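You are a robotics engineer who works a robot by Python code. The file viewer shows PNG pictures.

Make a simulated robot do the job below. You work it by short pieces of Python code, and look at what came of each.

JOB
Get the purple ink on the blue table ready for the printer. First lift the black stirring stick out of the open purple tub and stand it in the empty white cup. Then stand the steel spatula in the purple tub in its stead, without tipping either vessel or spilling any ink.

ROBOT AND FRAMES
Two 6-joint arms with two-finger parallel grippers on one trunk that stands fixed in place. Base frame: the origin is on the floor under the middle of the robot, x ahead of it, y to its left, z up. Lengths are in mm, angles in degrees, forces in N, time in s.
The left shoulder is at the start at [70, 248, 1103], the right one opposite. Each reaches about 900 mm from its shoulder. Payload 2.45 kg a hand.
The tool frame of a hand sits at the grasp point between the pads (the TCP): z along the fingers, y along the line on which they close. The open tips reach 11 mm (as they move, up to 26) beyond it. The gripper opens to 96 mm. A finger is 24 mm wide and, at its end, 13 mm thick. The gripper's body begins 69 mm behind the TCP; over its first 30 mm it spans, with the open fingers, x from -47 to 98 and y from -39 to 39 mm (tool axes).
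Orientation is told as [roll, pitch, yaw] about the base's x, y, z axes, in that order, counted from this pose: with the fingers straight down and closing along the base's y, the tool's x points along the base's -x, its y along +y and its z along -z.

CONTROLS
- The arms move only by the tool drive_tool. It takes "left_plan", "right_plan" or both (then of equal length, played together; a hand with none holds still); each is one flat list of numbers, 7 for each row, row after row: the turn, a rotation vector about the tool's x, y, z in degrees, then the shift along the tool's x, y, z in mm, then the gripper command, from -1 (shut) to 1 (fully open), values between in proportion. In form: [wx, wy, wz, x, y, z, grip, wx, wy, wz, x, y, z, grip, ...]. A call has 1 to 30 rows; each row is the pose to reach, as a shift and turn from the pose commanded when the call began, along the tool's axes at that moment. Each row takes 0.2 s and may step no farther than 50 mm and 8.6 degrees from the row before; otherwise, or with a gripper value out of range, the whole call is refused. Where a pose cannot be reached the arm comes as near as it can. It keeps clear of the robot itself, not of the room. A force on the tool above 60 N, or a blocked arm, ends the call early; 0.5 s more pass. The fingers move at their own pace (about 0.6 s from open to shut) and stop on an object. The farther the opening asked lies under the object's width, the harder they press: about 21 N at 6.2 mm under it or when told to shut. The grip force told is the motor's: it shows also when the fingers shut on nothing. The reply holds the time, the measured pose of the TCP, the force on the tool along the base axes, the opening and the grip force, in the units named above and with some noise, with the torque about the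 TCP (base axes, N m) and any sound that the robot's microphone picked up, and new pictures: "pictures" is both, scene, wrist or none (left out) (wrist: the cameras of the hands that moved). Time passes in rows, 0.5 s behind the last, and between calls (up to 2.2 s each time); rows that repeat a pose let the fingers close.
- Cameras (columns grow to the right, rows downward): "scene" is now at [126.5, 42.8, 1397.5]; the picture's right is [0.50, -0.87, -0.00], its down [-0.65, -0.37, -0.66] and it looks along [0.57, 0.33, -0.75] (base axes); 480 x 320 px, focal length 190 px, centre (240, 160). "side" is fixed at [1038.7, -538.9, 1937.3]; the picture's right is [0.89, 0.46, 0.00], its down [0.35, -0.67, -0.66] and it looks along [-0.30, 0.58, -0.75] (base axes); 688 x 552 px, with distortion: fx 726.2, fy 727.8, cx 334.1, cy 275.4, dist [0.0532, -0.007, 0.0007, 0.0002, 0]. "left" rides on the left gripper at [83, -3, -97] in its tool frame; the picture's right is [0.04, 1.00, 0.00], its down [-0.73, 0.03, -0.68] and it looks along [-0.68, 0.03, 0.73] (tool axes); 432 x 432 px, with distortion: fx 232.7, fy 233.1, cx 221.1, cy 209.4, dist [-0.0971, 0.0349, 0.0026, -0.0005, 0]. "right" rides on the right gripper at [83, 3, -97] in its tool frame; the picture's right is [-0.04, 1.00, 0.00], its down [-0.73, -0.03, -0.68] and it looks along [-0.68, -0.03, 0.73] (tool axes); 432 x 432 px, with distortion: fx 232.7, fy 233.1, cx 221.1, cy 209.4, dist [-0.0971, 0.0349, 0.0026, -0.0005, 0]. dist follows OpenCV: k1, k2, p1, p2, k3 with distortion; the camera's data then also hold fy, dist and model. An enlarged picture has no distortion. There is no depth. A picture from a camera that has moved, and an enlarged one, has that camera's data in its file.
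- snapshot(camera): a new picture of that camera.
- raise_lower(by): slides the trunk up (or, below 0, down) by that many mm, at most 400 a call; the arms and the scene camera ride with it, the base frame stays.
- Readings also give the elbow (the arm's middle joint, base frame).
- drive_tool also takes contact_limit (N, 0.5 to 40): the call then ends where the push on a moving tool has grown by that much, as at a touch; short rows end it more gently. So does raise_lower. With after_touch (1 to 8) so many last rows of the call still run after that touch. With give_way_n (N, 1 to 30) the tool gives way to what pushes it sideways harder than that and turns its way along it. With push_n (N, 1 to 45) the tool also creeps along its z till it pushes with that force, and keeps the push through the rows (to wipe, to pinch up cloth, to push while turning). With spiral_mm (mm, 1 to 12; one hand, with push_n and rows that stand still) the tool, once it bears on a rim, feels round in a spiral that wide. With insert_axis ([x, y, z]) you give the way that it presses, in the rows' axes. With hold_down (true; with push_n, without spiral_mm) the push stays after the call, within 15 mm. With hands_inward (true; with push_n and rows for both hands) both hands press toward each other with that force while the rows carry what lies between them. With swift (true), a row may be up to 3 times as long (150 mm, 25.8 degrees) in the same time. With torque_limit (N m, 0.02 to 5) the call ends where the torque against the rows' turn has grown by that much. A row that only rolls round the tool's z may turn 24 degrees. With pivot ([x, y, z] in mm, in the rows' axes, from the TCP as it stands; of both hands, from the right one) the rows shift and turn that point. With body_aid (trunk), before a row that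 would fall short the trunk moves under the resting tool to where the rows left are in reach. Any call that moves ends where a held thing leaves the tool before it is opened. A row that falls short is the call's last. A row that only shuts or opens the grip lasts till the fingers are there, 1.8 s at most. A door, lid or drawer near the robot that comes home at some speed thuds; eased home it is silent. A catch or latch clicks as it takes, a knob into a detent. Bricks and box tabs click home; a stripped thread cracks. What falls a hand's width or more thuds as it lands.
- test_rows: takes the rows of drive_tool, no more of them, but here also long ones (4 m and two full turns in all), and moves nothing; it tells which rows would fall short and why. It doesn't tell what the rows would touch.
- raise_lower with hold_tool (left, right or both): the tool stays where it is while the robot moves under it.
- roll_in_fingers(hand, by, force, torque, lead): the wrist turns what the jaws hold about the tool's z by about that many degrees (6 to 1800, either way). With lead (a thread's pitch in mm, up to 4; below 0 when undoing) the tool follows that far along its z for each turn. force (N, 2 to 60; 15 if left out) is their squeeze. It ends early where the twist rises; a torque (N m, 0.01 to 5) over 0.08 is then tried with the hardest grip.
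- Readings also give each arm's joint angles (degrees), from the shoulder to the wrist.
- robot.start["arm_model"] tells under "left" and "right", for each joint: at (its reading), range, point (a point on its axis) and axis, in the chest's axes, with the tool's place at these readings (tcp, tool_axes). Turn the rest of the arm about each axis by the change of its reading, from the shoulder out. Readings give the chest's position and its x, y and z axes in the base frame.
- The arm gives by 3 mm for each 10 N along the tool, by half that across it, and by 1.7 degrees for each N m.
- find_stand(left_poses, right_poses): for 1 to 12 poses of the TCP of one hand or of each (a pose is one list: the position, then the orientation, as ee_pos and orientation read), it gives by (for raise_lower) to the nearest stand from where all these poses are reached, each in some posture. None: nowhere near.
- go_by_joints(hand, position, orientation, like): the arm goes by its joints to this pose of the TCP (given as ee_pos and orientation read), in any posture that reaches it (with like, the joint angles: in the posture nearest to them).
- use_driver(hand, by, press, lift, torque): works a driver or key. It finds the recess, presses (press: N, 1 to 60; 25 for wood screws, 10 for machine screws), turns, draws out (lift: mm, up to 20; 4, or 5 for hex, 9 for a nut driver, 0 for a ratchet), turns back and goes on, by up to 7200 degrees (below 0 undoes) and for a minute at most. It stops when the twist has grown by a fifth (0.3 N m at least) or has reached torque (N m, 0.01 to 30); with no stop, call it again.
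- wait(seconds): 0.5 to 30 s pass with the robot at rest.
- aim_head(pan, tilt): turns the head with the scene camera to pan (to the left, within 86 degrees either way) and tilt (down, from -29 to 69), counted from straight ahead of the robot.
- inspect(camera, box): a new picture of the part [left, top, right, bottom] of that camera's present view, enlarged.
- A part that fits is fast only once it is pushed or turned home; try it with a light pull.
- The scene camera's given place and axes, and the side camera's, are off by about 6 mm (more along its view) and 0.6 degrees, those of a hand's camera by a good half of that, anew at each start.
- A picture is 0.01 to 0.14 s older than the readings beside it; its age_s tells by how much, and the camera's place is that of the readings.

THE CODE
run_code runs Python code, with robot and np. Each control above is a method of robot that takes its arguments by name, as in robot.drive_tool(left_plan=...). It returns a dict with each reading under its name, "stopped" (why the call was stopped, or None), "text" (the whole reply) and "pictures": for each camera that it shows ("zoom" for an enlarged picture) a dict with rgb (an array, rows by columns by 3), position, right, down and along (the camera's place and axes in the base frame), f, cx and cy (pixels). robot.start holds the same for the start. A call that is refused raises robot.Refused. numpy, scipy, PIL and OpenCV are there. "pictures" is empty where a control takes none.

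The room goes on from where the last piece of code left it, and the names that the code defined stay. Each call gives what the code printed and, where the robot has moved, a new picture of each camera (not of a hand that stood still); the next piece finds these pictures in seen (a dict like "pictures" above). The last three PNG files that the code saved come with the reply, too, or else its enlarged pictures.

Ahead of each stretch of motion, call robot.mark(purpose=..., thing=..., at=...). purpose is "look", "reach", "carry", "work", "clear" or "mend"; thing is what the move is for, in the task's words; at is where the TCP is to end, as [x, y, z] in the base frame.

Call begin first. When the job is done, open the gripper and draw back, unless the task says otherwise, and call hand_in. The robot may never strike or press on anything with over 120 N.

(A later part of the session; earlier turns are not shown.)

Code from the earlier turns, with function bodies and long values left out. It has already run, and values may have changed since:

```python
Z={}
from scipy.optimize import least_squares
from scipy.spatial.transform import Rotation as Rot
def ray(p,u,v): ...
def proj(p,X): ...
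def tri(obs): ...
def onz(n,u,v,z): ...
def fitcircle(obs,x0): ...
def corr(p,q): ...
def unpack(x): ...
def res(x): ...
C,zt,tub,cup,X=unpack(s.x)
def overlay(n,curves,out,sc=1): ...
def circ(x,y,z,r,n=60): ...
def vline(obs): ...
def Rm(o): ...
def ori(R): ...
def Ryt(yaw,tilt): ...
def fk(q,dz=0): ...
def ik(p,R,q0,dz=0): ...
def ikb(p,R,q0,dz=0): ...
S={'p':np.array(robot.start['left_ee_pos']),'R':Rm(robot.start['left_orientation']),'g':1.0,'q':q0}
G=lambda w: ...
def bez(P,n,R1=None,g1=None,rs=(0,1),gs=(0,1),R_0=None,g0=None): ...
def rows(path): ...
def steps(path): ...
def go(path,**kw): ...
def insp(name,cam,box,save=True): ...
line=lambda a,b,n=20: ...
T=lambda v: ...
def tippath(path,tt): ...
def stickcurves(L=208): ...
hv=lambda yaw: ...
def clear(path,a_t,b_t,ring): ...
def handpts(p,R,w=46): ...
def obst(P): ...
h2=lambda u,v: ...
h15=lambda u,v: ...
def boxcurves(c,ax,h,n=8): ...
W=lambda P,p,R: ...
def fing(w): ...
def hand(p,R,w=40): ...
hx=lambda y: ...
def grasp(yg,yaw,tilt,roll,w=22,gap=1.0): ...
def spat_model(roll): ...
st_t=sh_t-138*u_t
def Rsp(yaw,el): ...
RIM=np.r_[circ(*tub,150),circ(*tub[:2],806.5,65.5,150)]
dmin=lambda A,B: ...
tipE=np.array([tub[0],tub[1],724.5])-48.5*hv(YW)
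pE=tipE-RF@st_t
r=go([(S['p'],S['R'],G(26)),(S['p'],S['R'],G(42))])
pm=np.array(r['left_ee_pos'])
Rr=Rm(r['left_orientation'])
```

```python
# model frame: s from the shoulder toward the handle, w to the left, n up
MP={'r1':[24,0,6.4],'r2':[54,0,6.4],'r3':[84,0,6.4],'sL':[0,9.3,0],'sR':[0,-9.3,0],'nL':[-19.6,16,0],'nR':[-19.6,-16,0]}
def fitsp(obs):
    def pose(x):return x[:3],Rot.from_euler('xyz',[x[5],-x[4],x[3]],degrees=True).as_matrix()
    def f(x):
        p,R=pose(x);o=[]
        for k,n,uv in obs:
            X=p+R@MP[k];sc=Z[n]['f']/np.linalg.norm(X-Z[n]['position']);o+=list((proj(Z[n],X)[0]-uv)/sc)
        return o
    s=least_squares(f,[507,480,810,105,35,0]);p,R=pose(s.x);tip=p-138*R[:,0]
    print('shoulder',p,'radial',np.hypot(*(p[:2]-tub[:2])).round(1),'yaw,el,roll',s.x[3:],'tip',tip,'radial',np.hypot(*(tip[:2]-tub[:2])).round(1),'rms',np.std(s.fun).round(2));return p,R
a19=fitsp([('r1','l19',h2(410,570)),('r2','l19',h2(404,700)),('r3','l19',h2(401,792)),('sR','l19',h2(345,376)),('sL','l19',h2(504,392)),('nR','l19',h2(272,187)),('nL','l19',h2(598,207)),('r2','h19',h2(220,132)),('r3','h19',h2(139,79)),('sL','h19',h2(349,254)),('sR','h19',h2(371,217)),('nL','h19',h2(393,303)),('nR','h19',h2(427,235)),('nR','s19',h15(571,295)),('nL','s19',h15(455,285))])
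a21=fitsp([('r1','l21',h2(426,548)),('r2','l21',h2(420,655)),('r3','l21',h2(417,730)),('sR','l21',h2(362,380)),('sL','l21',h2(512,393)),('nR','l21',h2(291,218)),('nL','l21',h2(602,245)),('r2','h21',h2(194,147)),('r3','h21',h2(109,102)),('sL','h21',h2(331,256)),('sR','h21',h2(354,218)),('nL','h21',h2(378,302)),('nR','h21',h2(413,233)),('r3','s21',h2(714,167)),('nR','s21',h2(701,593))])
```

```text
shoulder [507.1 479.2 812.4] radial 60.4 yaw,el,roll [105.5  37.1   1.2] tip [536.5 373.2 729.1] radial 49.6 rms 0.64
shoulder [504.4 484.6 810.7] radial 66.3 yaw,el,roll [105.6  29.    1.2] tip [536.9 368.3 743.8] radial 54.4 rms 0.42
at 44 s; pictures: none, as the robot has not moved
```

```python
shp,Rsp21=a21
Rq=Ryt(105.6,38);gp=shp+48*Rsp21[:,0];pq=gp-15*Rq[:,2]
path=bez([S['p'],pq],6,Rq,G(36))
q=S['q'];print(pq,steps(path));ok=True
HND=np.vstack([line(shp+Rsp21@[0,y,k],shp+Rsp21@[107,y,k],40) for y in(-10.5,10.5) for k in(-6,6)])
for p,R,g in path:
    q,e_=ikb(p,R,q);H=hand(p,R,(g+1)*48);a,b=dmin(H,RIM),np.abs(((HND-p)@R)[:,1]).max();print(q.round(),a,b.round(1),obst(H)['bottle']);ok&=a>15 and b<15
t=robot.test_rows(left_plan=rows(path))['text'];print(t)
if ok and 'every row is in reach' in t:
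    robot.mark(purpose='mend',thing='steel spatula',at=pq.tolist())
    r=go(path+[(pq,Rq,G(25)),(pq,Rq,-1)])
    pm=np.array(r['left_ee_pos']);Rr=Rm(r['left_orientation'])
    def look3(k,pose=None):
        M=[] if pose is None else [np.array([pose[0]+pose[1]@v for v in MP.values()])]
        insp('h%d'%k,'scene',[175,138,235,188],False);overlay('h%d'%k,[circ(*tub)]+M,'o1.png',2)
        insp('l%d'%k,'left',[120,50,340,270],False);overlay('l%d'%k,[RIM[(RIM[:,1]>460)]]+M,'o2.png',2)
        insp('s%d'%k,'side',[290,160,390,280],False);overlay('s%d'%k,[circ(*tub)]+M,'o3.png',2)
    look3(22,a21)
```

```text
[495.6 516.1 845.8] (np.float64(6.285044269875348), np.float64(4.255450916633466))
[121.  14.   0. 103. -83. -61. 163.] 27.0 17.5 70
[122.  16.   0. 102. -82. -59. 161.] 32.0 15.7 70
[123.  19.   0. 102. -81. -57. 158.] 34.0 13.6 71
[124.  22.   0. 101. -79. -55. 154.] 36.0 11.9 71
[125.  24.   0. 100. -77. -54. 151.] 37.0 11.0 69
[125.  24.   0. 100. -76. -54. 150.] 38.0 10.7 69
every row is in reach
at 44 s; pictures: scene, side
```

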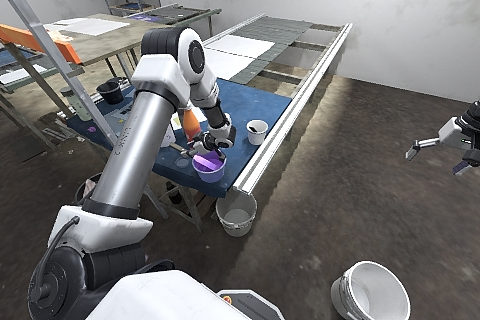

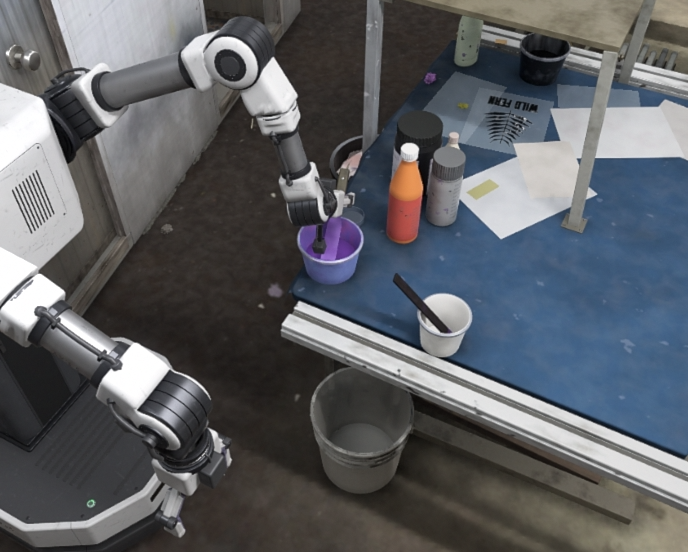

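```python
robot.mark(purpose='mend',thing='steel spatula',at=pq.tolist())
r=go(path+[(pq,Rq,G(25)),(pq,Rq,-1)])
pm=np.array(r['left_ee_pos']);Rr=Rm(r['left_orientation'])
def look3(k,pose=None):
    M=[] if pose is None else [np.array([pose[0]+pose[1]@v for v in MP.values()])]
    insp('h%d'%k,'scene',[175,138,235,188],False);overlay('h%d'%k,[circ(*tub)]+M,'o1.png',2)
    insp('l%d'%k,'left',[120,50,340,270],False);overlay('l%d'%k,[RIM[(RIM[:,1]>460)]]+M,'o2.png',2)
    insp('s%d'%k,'side',[290,160,390,280],False);overlay('s%d'%k,[circ(*tub)]+M,'o3.png',2)
look3(22,a21)
```

```text
stopped: None | aim [495.6 516.1 845.8] [  0.  -38.  105.6]
time_s: 46.7
left_ee_pos: [495.8, 516.4, 846.8]
left_orientation: [0.2, -37.8, 105.4]
left_ft_force: [0.1, 0.1, 0.4]
left_mean force: [-0.08, -0.3, 0.15]
left_wrist_torque: [-0.04, 0.01, 0.01]
left_width: 22.2
left_grip_force: 20.8
left_joint angles: [126.4, 24.8, 0.0, 101.4, -76.9, -54.0, 150.6]
left_elbow: [363.9, 405.3, 1279.8]
left joints allow a turn about the tool's z of: [320.0, -20.0]
trunk travel left (down, up): [-587.0, 253.0]
chest position: [5.1, 1.1, 1102.0]
at 47 s; pictures: scene, left, side, o1.png, o2.png, o3.png
```

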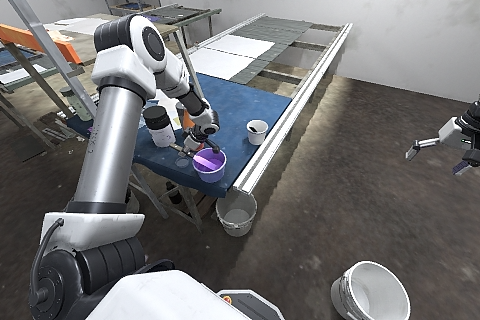

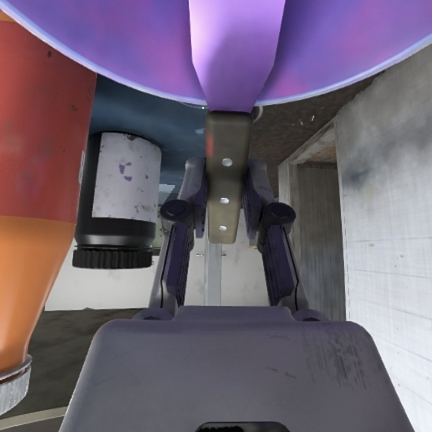

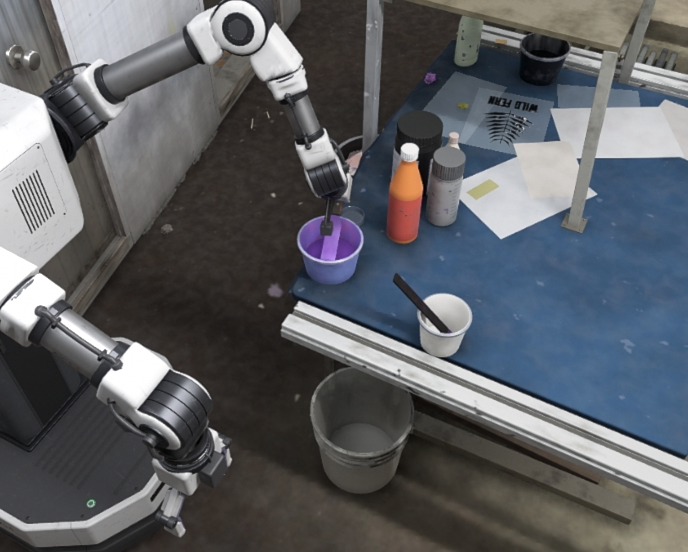

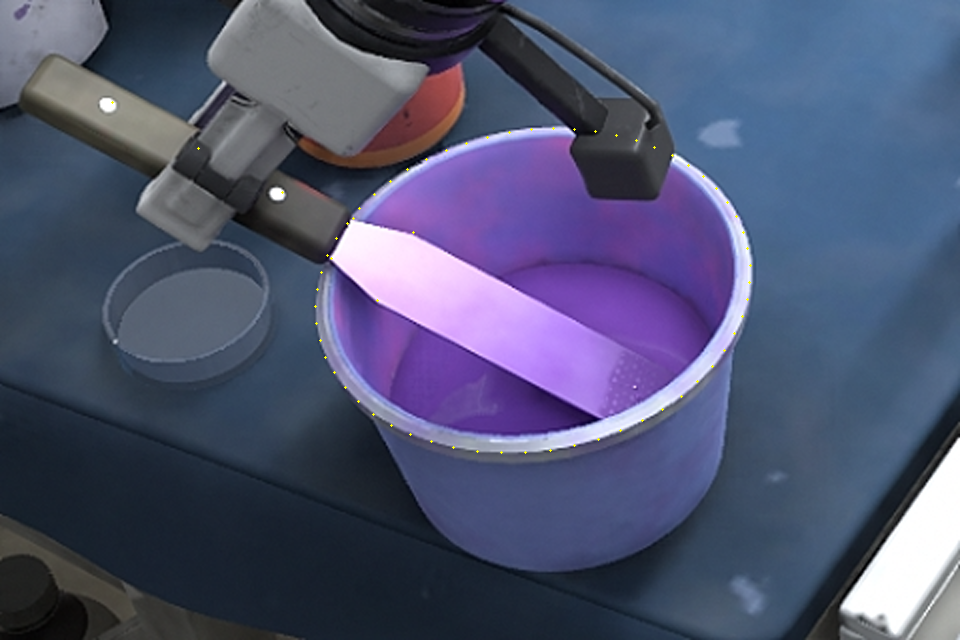

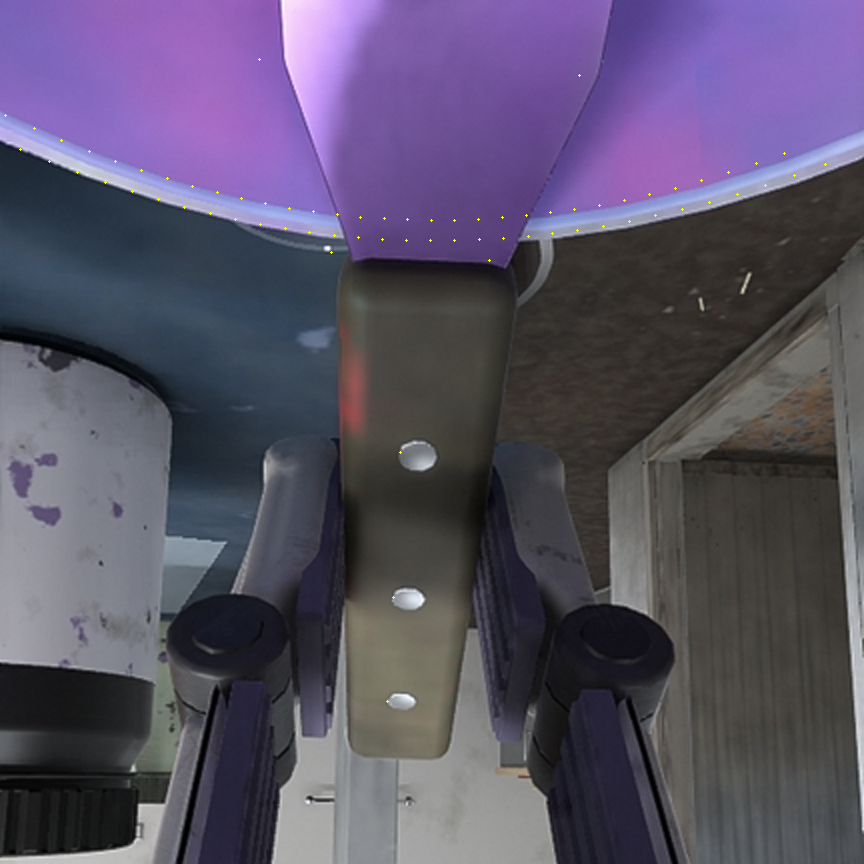

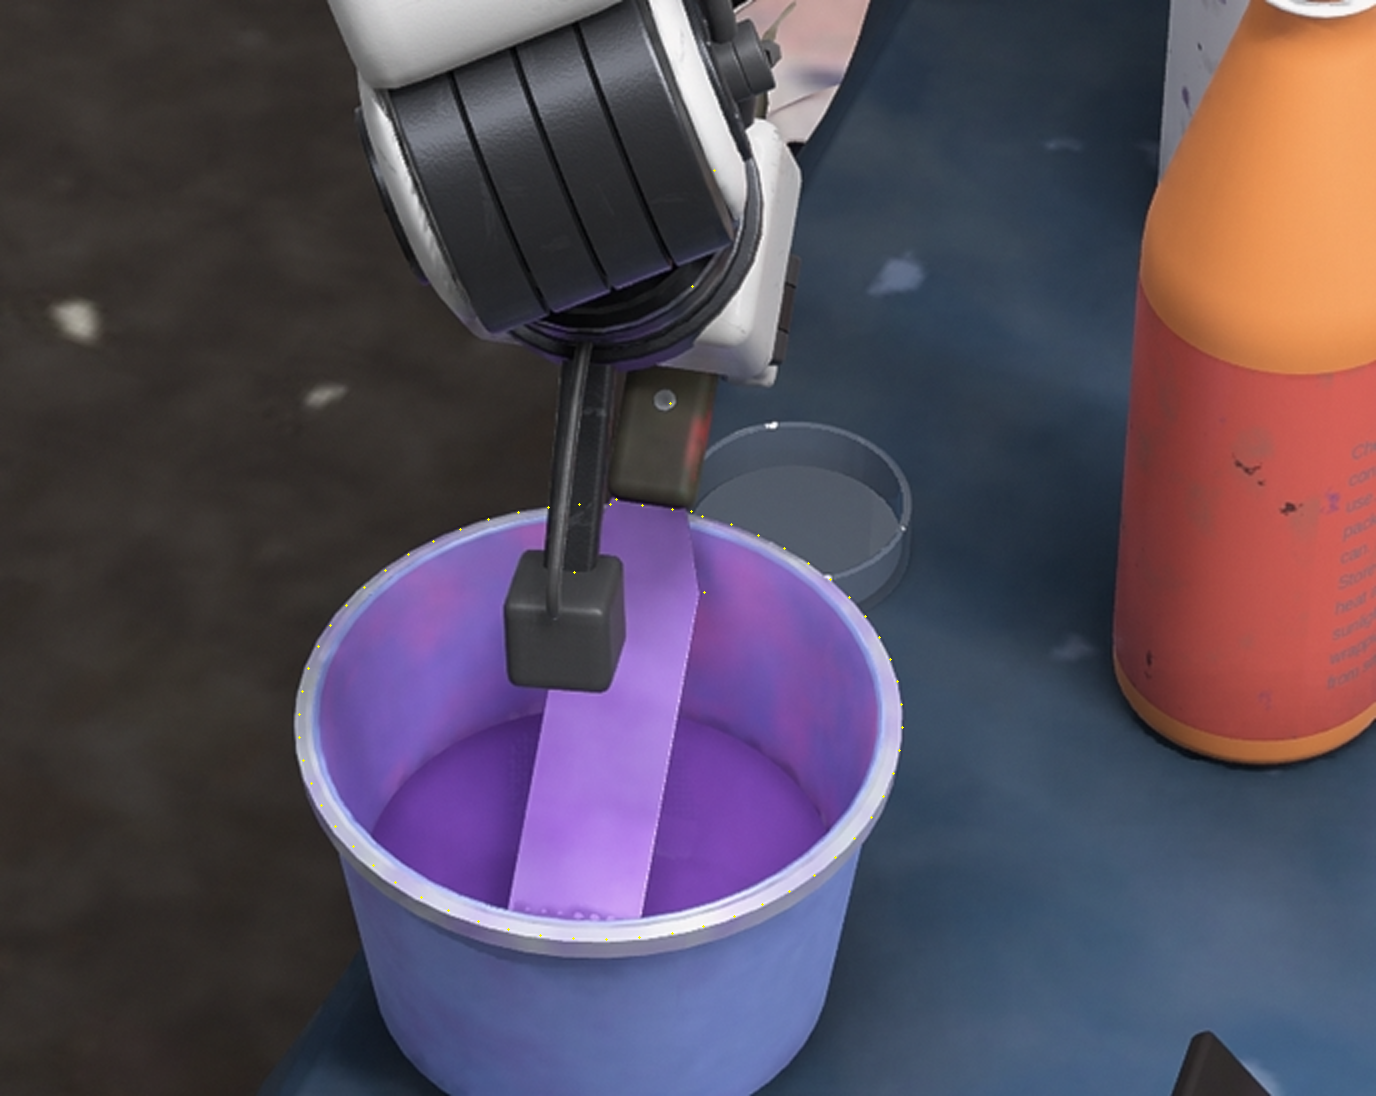

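```python
a22=fitsp([('r1','l22',h2(418,456)),('r2','l22',h2(408,599)),('r3','l22',h2(401,701)),('sR','l22',h2(355,260)),('sL','l22',h2(505,267)),('nR','l22',h2(285,64)),('nL','l22',h2(599,76)),('r1','h22',h2(277,194)),('r3','h22',h2(108,104)),('sL','h22',h2(331,257)),('sR','h22',h2(353,219)),('nL','h22',h2(378,302)),('nR','h22',h2(413,233)),('r1','s22',h2(665,400)),('nR','s22',h2(698,593)),('sL','s22',h2(612,498)),('sR','s22',h2(685,508))])
insp('s23','side',[380,255,490,365],False)
insp('h23','scene',[235,110,280,150],False)
def stickw(rad,lean,z=724.5,yaw=10):
    t=np.array([cup[0],cup[1],z])+rad*hv(yaw);u=-np.sin(np.radians(lean))*hv(yaw)+[0,0,np.cos(np.radians(lean))];w=hv(yaw+90);n=np.cross(u,w)
    return [line(t+y*w+k*n,t+y*w+k*n+207*u,27) for y in(-11,11) for k in(-3,3)]
overlay('s23',stickw(34,42.5)+[circ(*cup)],'o1.png',2)
overlay('h23',[circ(*cup)],'o2.png',2)
```

```text
shoulder [502.8 483.4 811.8] radial 65.7 yaw,el,roll [106.1  28.3   1.7] tip [536.5 366.6 746.4] radial 55.9 rms 0.53
at 47 s; pictures: o1.png, o2.png
```

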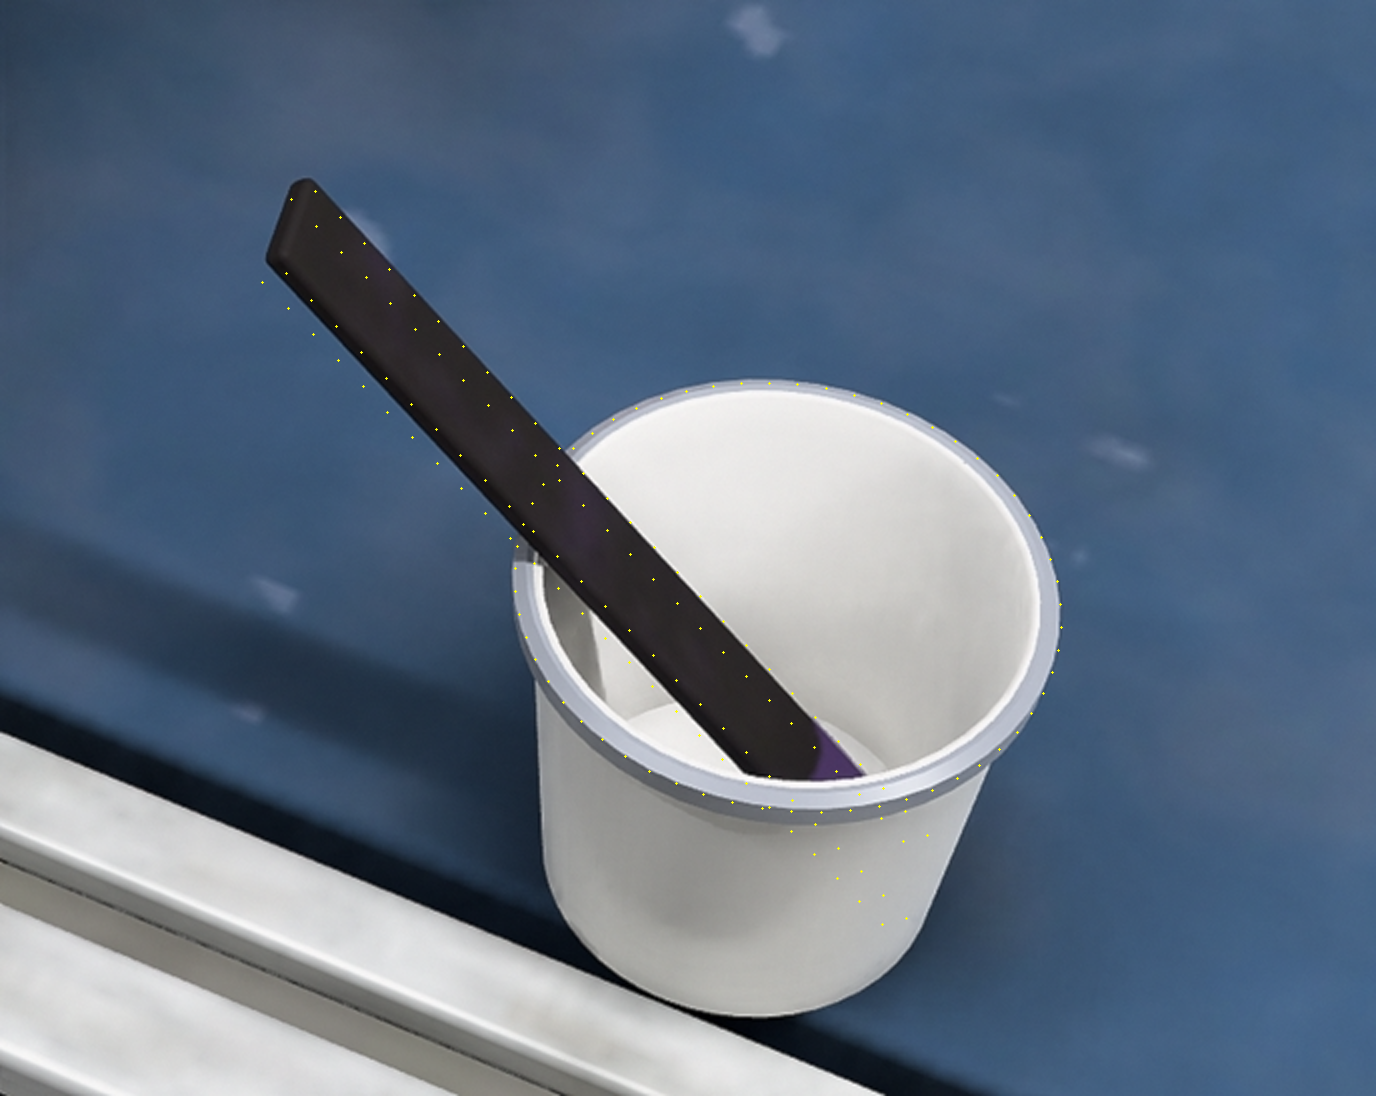

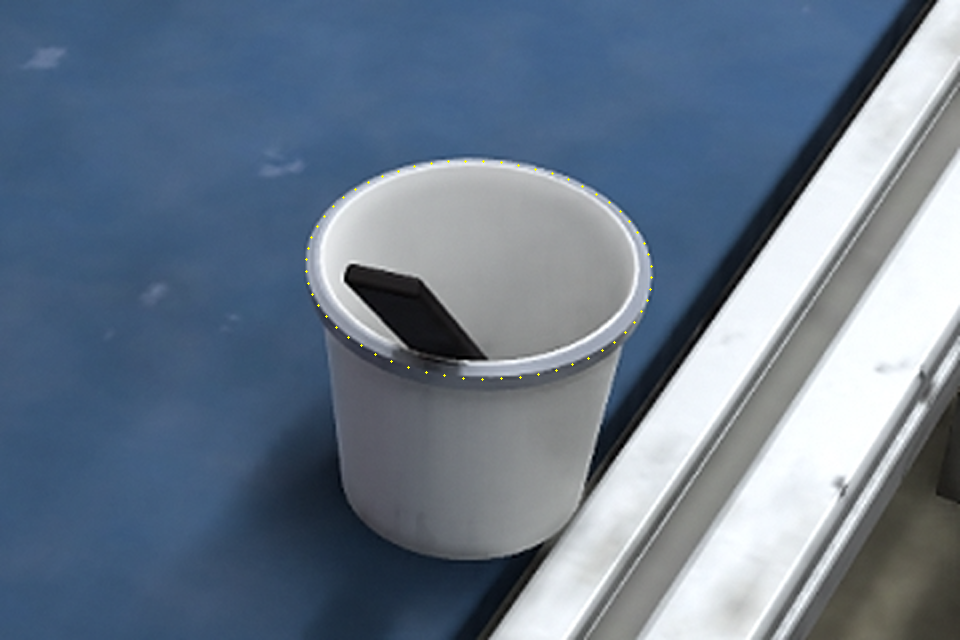

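```python
YW=106
shw=np.array([503.2,483.8,811.3]);uw=np.cos(np.radians(28.5))*hv(YW)+[0,0,np.sin(np.radians(28.5))]
st_t=Rr.T@(shw-139*uw-pm);sh_t=Rr.T@(shw-pm);u_t=Rr.T@uw
tip0=S['p']+S['R']@st_t;c0=np.array([tub[0],tub[1],0])
Rn=Rot.from_rotvec(-hv(YW+90)*np.radians(39.3-28.5)).as_matrix()@Rr
tipE=c0-52.3*hv(YW)+[0,0,722.5]
tp=bez([tip0,tip0+7*hv(YW)+[0,0,1],c0-48*hv(YW)+[0,0,733],tipE],12,Rn,rs=(0,.75))
path=tippath(tp,st_t)
n_t=Rr.T@np.cross(uw,hv(YW+90));q=S['q']
for p,R,g in path:
    q,_=ikb(p,R,q);a=W(st_t,p,R);b=W(sh_t-6.2*n_t,p,R);print('tip',((a-c0)@hv(YW)).round(1),a[2].round(1),'corner',((b-c0)@hv(YW)).round(1),b[2].round(1),dmin(hand(p,R,22),RIM),q[6].round())
robot.mark(purpose='mend',thing='steel spatula',at=path[-1][0].tolist())
r=go(path,contact_limit=3)
pm=np.array(r['left_ee_pos']);Rr=Rm(r['left_orientation']);print('tip',W(st_t,pm,Rr),tipE,'shoulder',W(sh_t,pm,Rr))
look3(24)
```

```text
tip -55.7 743.5 corner 68.9 805.3 37.0 150.0
tip -54.5 743.4 corner 69.4 806.8 38.0 150.0
tip -52.6 742.7 corner 70.0 808.5 40.0 151.0
tip -51.0 740.7 corner 69.9 809.6 40.0 151.0
tip -50.1 737.9 corner 68.7 810.3 40.0 152.0
tip -49.8 734.7 corner 66.6 810.9 39.0 153.0
tip -50.0 731.4 corner 64.0 811.3 37.0 154.0
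tip -50.4 728.5 corner 61.0 811.7 36.0 154.0
tip -51.1 726.0 corner 60.4 809.2 33.0 154.0
tip -51.7 724.1 corner 59.8 807.3 32.0 155.0
tip -52.1 722.9 corner 59.4 806.1 30.0 155.0
tip -52.3 722.5 corner 59.2 805.7 30.0 155.0
stopped: stopped in row 12 (left hand): the force on the tool changed by as much as was asked; the commanded pose now lies on the row's line, as far along as the tool got | aim [502.8 499.8 851.7] [  0.4 -48.6 105.3]
time_s: 50.2
left_ee_pos: [502.9, 500.2, 852.7]
left_orientation: [0.4, -48.1, 105.3]
left_ft_force: [-1.3, 2.0, 2.3]
left_wrist_torque: [-0.17, -0.08, 0.04]
left_width: 22.2
left_grip_force: 21.2
left_joint angles: [122.1, 16.9, 0.0, 99.6, -75.7, -60.0, 155.3]
left_elbow: [389.0, 357.3, 1266.9]
left joints allow a turn about the tool's z of: [320.0, -10.0]
trunk travel left (down, up): [-587.0, 253.0]
chest position: [4.9, 0.9, 1102.1]
stopped in row 12 (left hand): the force on the tool changed by as much as was asked; the commanded pose now lies on the row's line, as far along as the tool got
tip [538.3 370.1 724.7] [537.8 370.7 722.5] shoulder [508.4 474.2 811.8]
at 50 s; pictures: scene, left, side, o1.png, o2.png, o3.png
```

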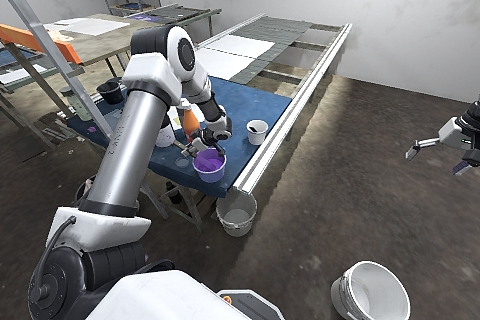

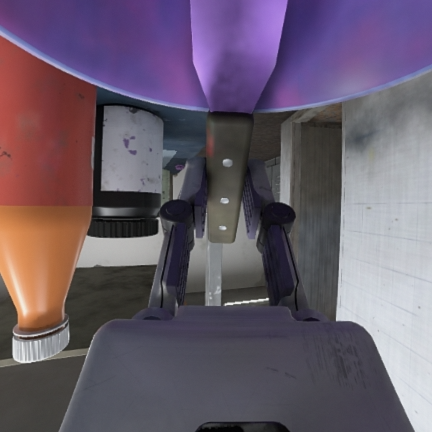

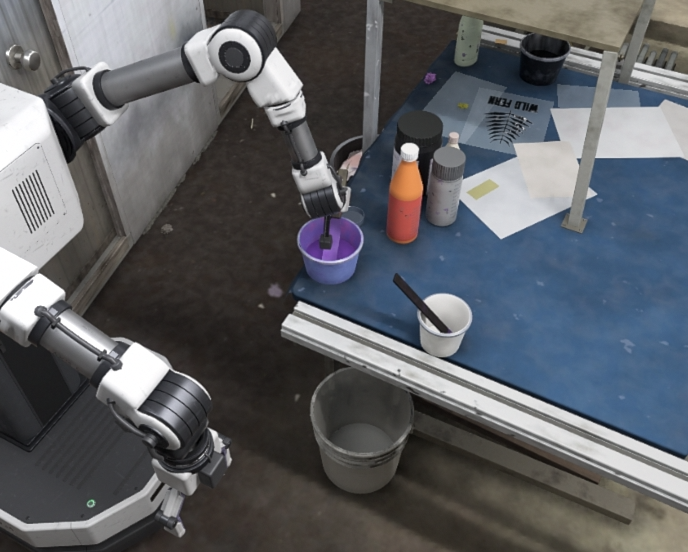

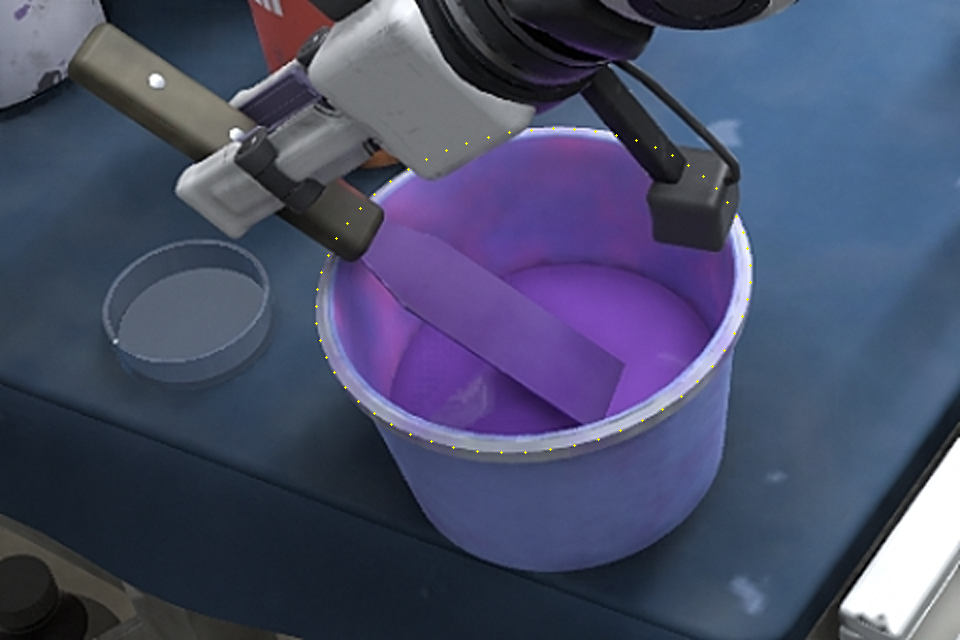

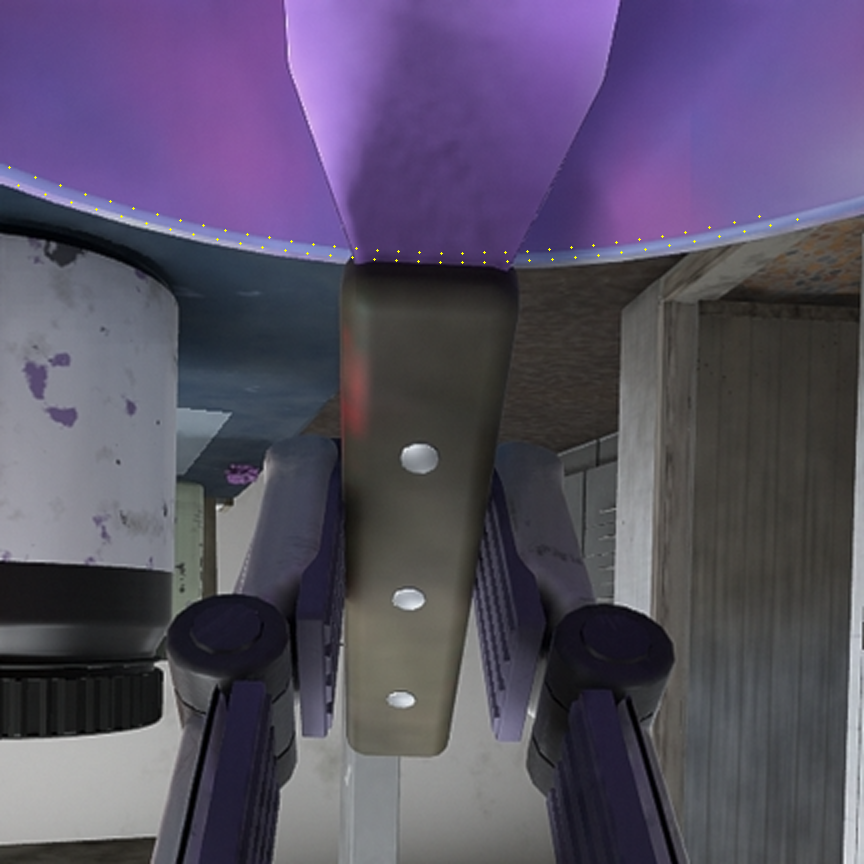

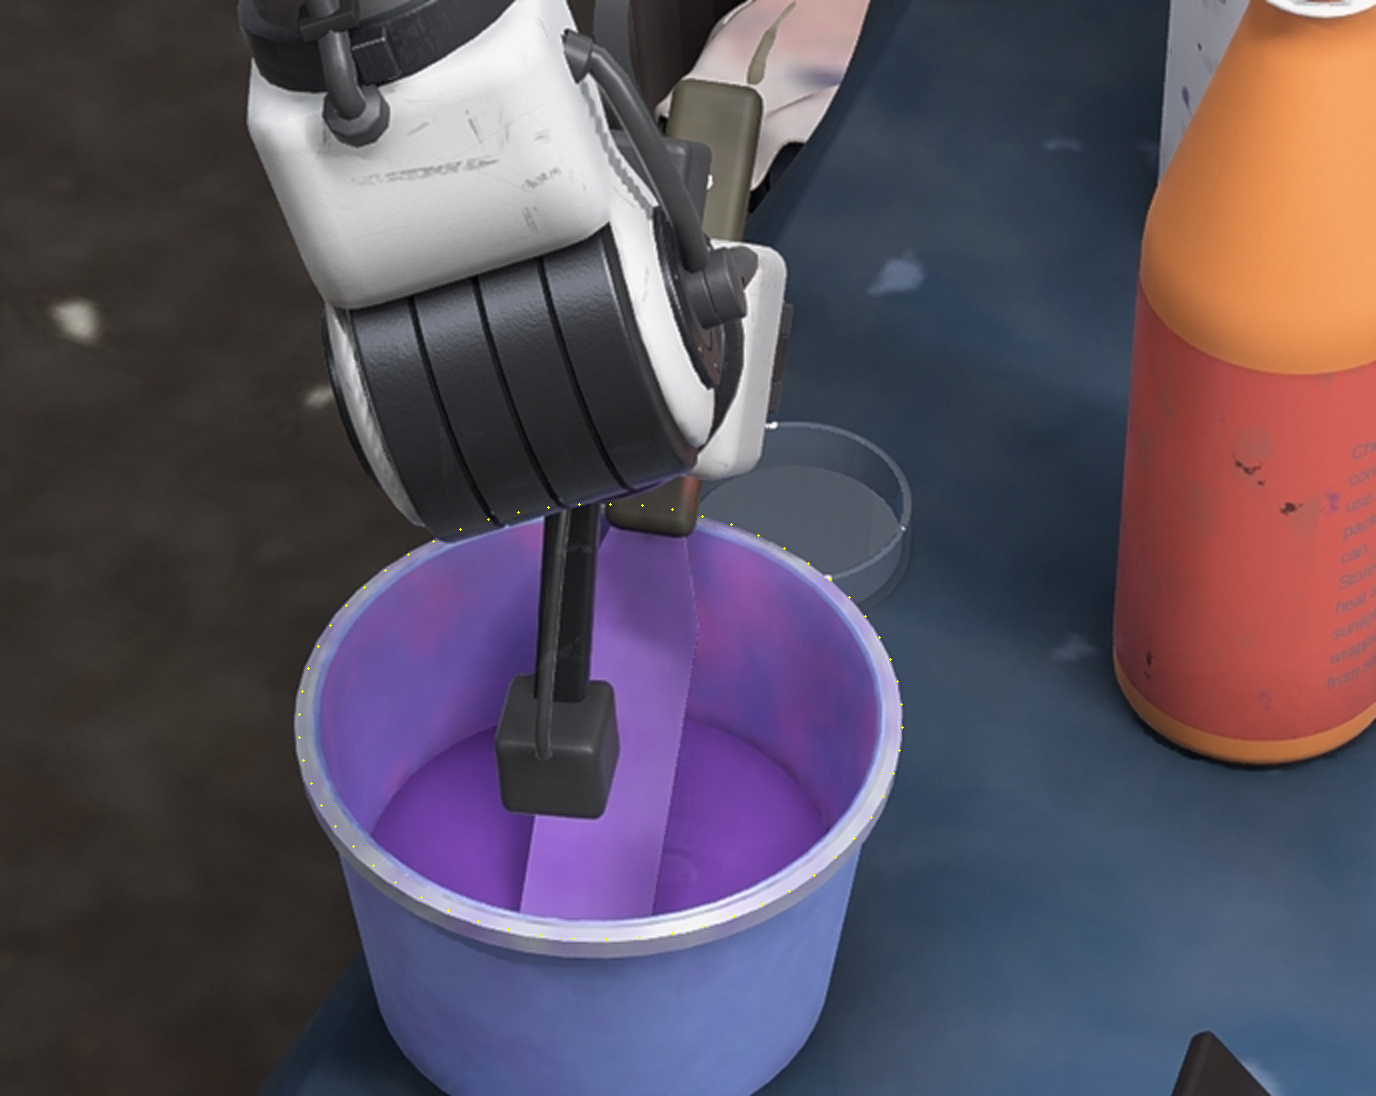

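```python
a24=fitsp([('r1','l24',h2(420,458)),('r2','l24',h2(408,599)),('r3','l24',h2(400,700)),('sR','l24',h2(357,263)),('sL','l24',h2(508,270)),('nR','l24',h2(288,66)),('nL','l24',h2(605,78)),('r3','h24',h2(156,80)),('sL','h24',h2(361,257)),('sR','h24',h2(384,220)),('nL','h24',h2(404,307)),('nR','h24',h2(439,238)),('nR','s24',h2(698,628)),('sL','s24',h2(612,527)),('sR','s24',h2(686,537))])
for nm,(p,R) in(('first',a19),('now',a24)):
    c=p+R@[0,0,-6.2];rad=(c-c0)@hv(YW);print(nm,'corner',rad.round(1),c[2].round(1),'underside at rim',(c[2]+(64.7-rad)*R[2,0]/np.hypot(*R[:2,0])).round(1))
```

```text
shoulder [507.3 473.9 812.3] radial 55.3 yaw,el,roll [105.6  38.6   0.8] tip [536.4 370.1 726.1] radial 52.6 rms 0.71
first corner 64.2 807.5 underside at rim 807.9
now corner 59.2 807.4 underside at rim 811.8
at 50 s; pictures: none, as the robot has not moved
```

```python
tip0=S['p']+S['R']@st_t
Rl=Rot.from_rotvec(hv(YW+90)*np.radians(1.2)).as_matrix()@S['R']
path=tippath(bez([tip0,tip0],3,Rl),st_t);pl=path[-1][0]
robot.mark(purpose='mend',thing='steel spatula',at=pl.tolist())
r=go(path)
robot.mark(purpose='clear',thing='steel spatula',at=pl.tolist())
if np.linalg.norm(r['left_ft_force'])<7:
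    r=go([(pl,Rl,G(25.5)),(pl,Rl,G(42))])
pm=np.array(r['left_ee_pos']);Rr=Rm(r['left_orientation'])
look3(25)
```

```text
stopped: None | aim [502.2 502.7 849.8] [  0.4 -46.9 105.3]
time_s: 51.1
left_ee_pos: [501.2, 500.5, 851.0]
left_orientation: [0.2, -47.8, 105.4]
left_ft_force: [0.1, 0.8, 5.0]
left_wrist_torque: [0.02, 0.0, -0.01]
left_width: 22.2
left_grip_force: 20.8
left_joint angles: [122.2, 17.4, 0.0, 99.7, -76.1, -59.5, 155.3]
left_elbow: [390.0, 359.9, 1266.9]
left joints allow a turn about the tool's z of: [320.0, -10.0]
trunk travel left (down, up): [-587.0, 253.0]
chest position: [4.7, 0.1, 1102.4]
stopped: None | aim [502.2 502.7 849.8] [  0.4 -46.9 105.3]
time_s: 52.2
left_ee_pos: [501.3, 502.1, 851.6]
left_orientation: [0.5, -47.7, 105.2]
left_ft_force: [0.7, 0.6, 0.0]
left_mean force: [-0.11, 0.04, 0.01]
left_wrist_torque: [0.03, 0.03, 0.01]
left_width: 42.0
left_grip_force: 0.0
left_joint angles: [122.2, 17.4, 0.0, 99.6, -75.9, -59.7, 155.1]
left_elbow: [390.0, 359.9, 1266.9]
left joints allow a turn about the tool's z of: [320.0, -10.0]
trunk travel left (down, up): [-587.0, 253.0]
chest position: [5.2, 0.6, 1102.2]
at 52 s; pictures: scene, left, side, o1.png, o2.png, o3.png
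```

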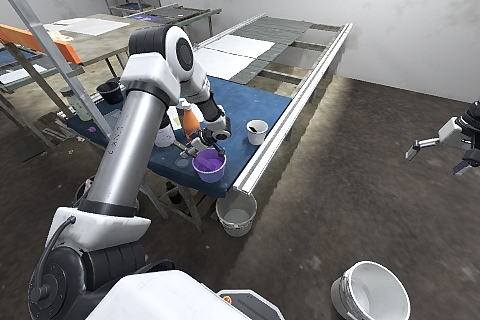

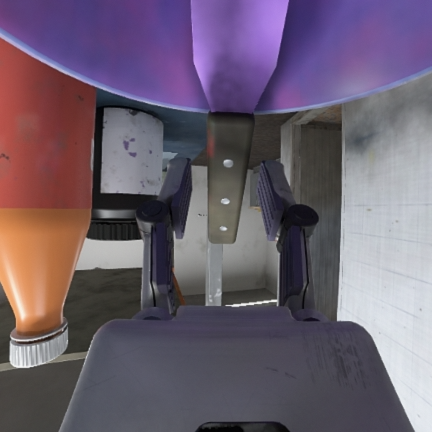

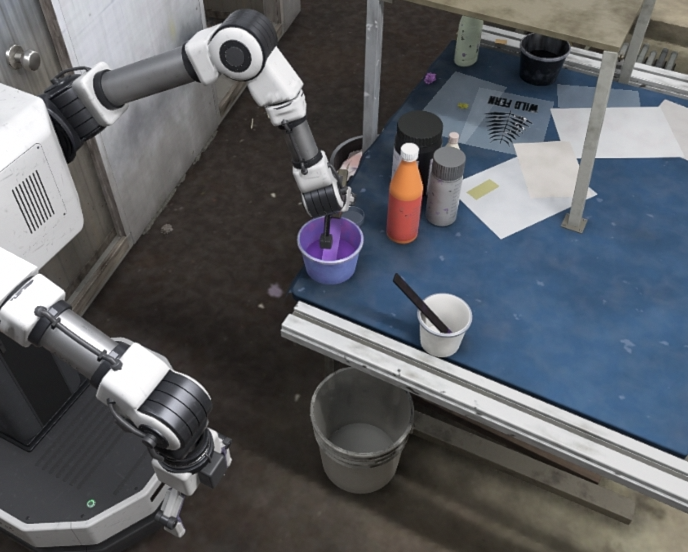

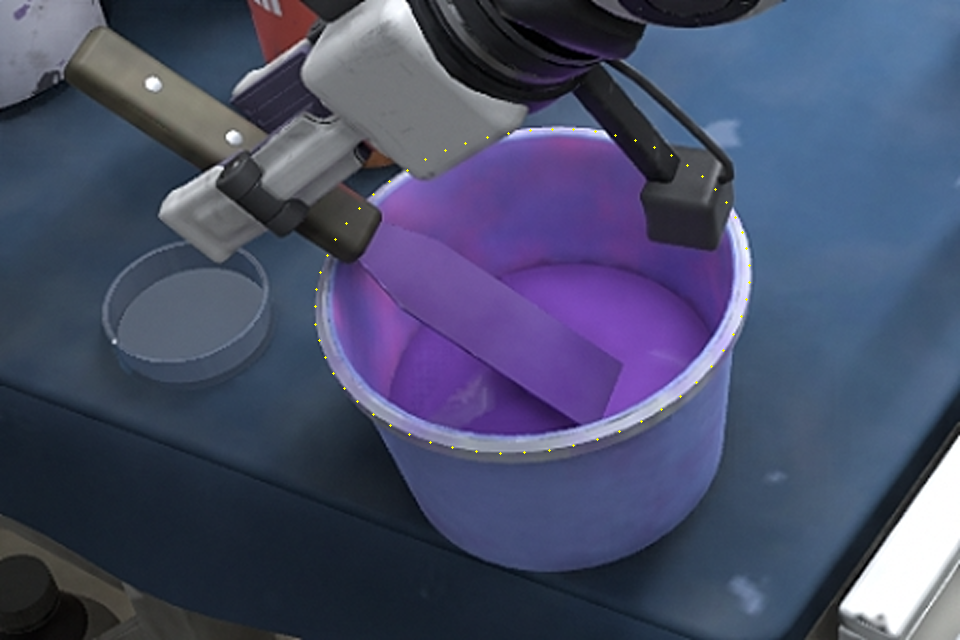

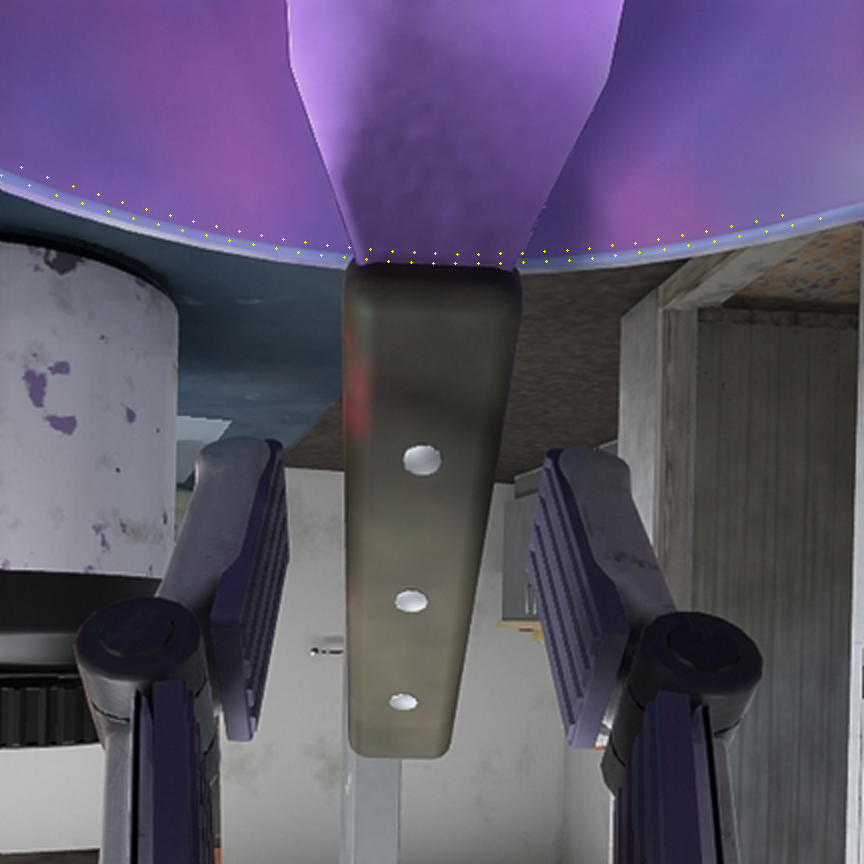

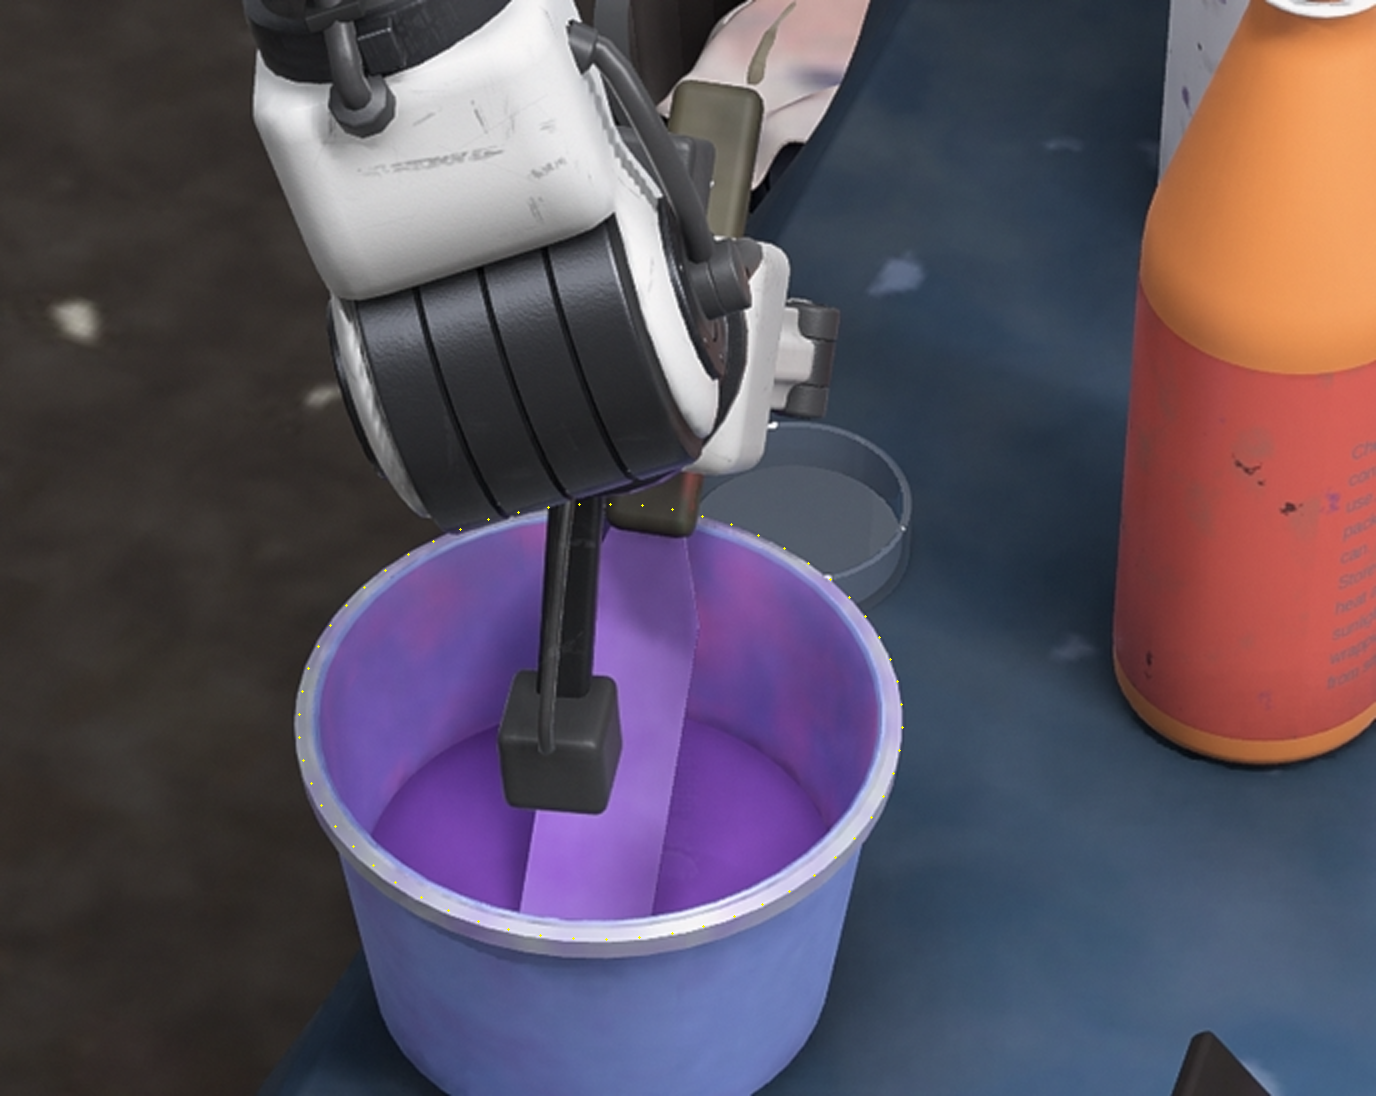

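```python
p0=S['p'];pe=np.array([495,445,985.]);Re=Ryt(100,32)
path=bez([p0,p0-75*S['R'][:,2]+[0,0,15],pe],10,Re,1.0,rs=(.25,1),gs=(0,.7))
q=S['q'];print(steps(path));m=[]
for p,R,g in path:
    q,_=ikb(p,R,q);H=hand(p,R,(g+1)*48);m.append(min(min(obst(H).values()),dmin(H,RIM)))
print(m,q)
t=robot.test_rows(left_plan=rows(path))['text'];print(t)
if min(m)>20 and 'every row is in reach' in t:
    robot.mark(purpose='clear',thing='steel spatula',at=pe.tolist())
    r=go(path)
    insp('h26','scene',[175,138,235,188],False);overlay('h26',[circ(*tub)],'o1.png',2)
    insp('s26','side',[280,150,500,370])
    insp('h27','scene',[130,90,290,200])
```

```text
(np.float64(23.313242112030373), np.float64(3.2756316413718705))
[30, 32, 42, 59, 71, 75, 81, 86, 90, 91] [146.1  16.7   0.  108.3 -59.6 -56.2 134.2]
every row is in reach
stopped: None | aim [495. 445. 985.] [  0. -32. 100.]
time_s: 54.6
left_ee_pos: [492.9, 441.6, 984.6]
left_orientation: [-0.1, -32.3, 100.2]
left_ft_force: [0.1, -0.4, -0.1]
left_wrist_torque: [-0.03, -0.04, -0.04]
left_width: 95.2
left_grip_force: 0.0
left_joint angles: [146.9, 16.4, 0.0, 109.5, -60.0, -56.2, 135.2]
left_elbow: [293.0, 354.4, 1388.5]
left joints allow a turn about the tool's z of: [300.0, -30.0]
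trunk travel left (down, up): [-587.0, 253.0]
chest position: [4.9, 0.4, 1102.2]
at 55 s; pictures: scene, left, side, o1.png, s26.png, h27.png
```

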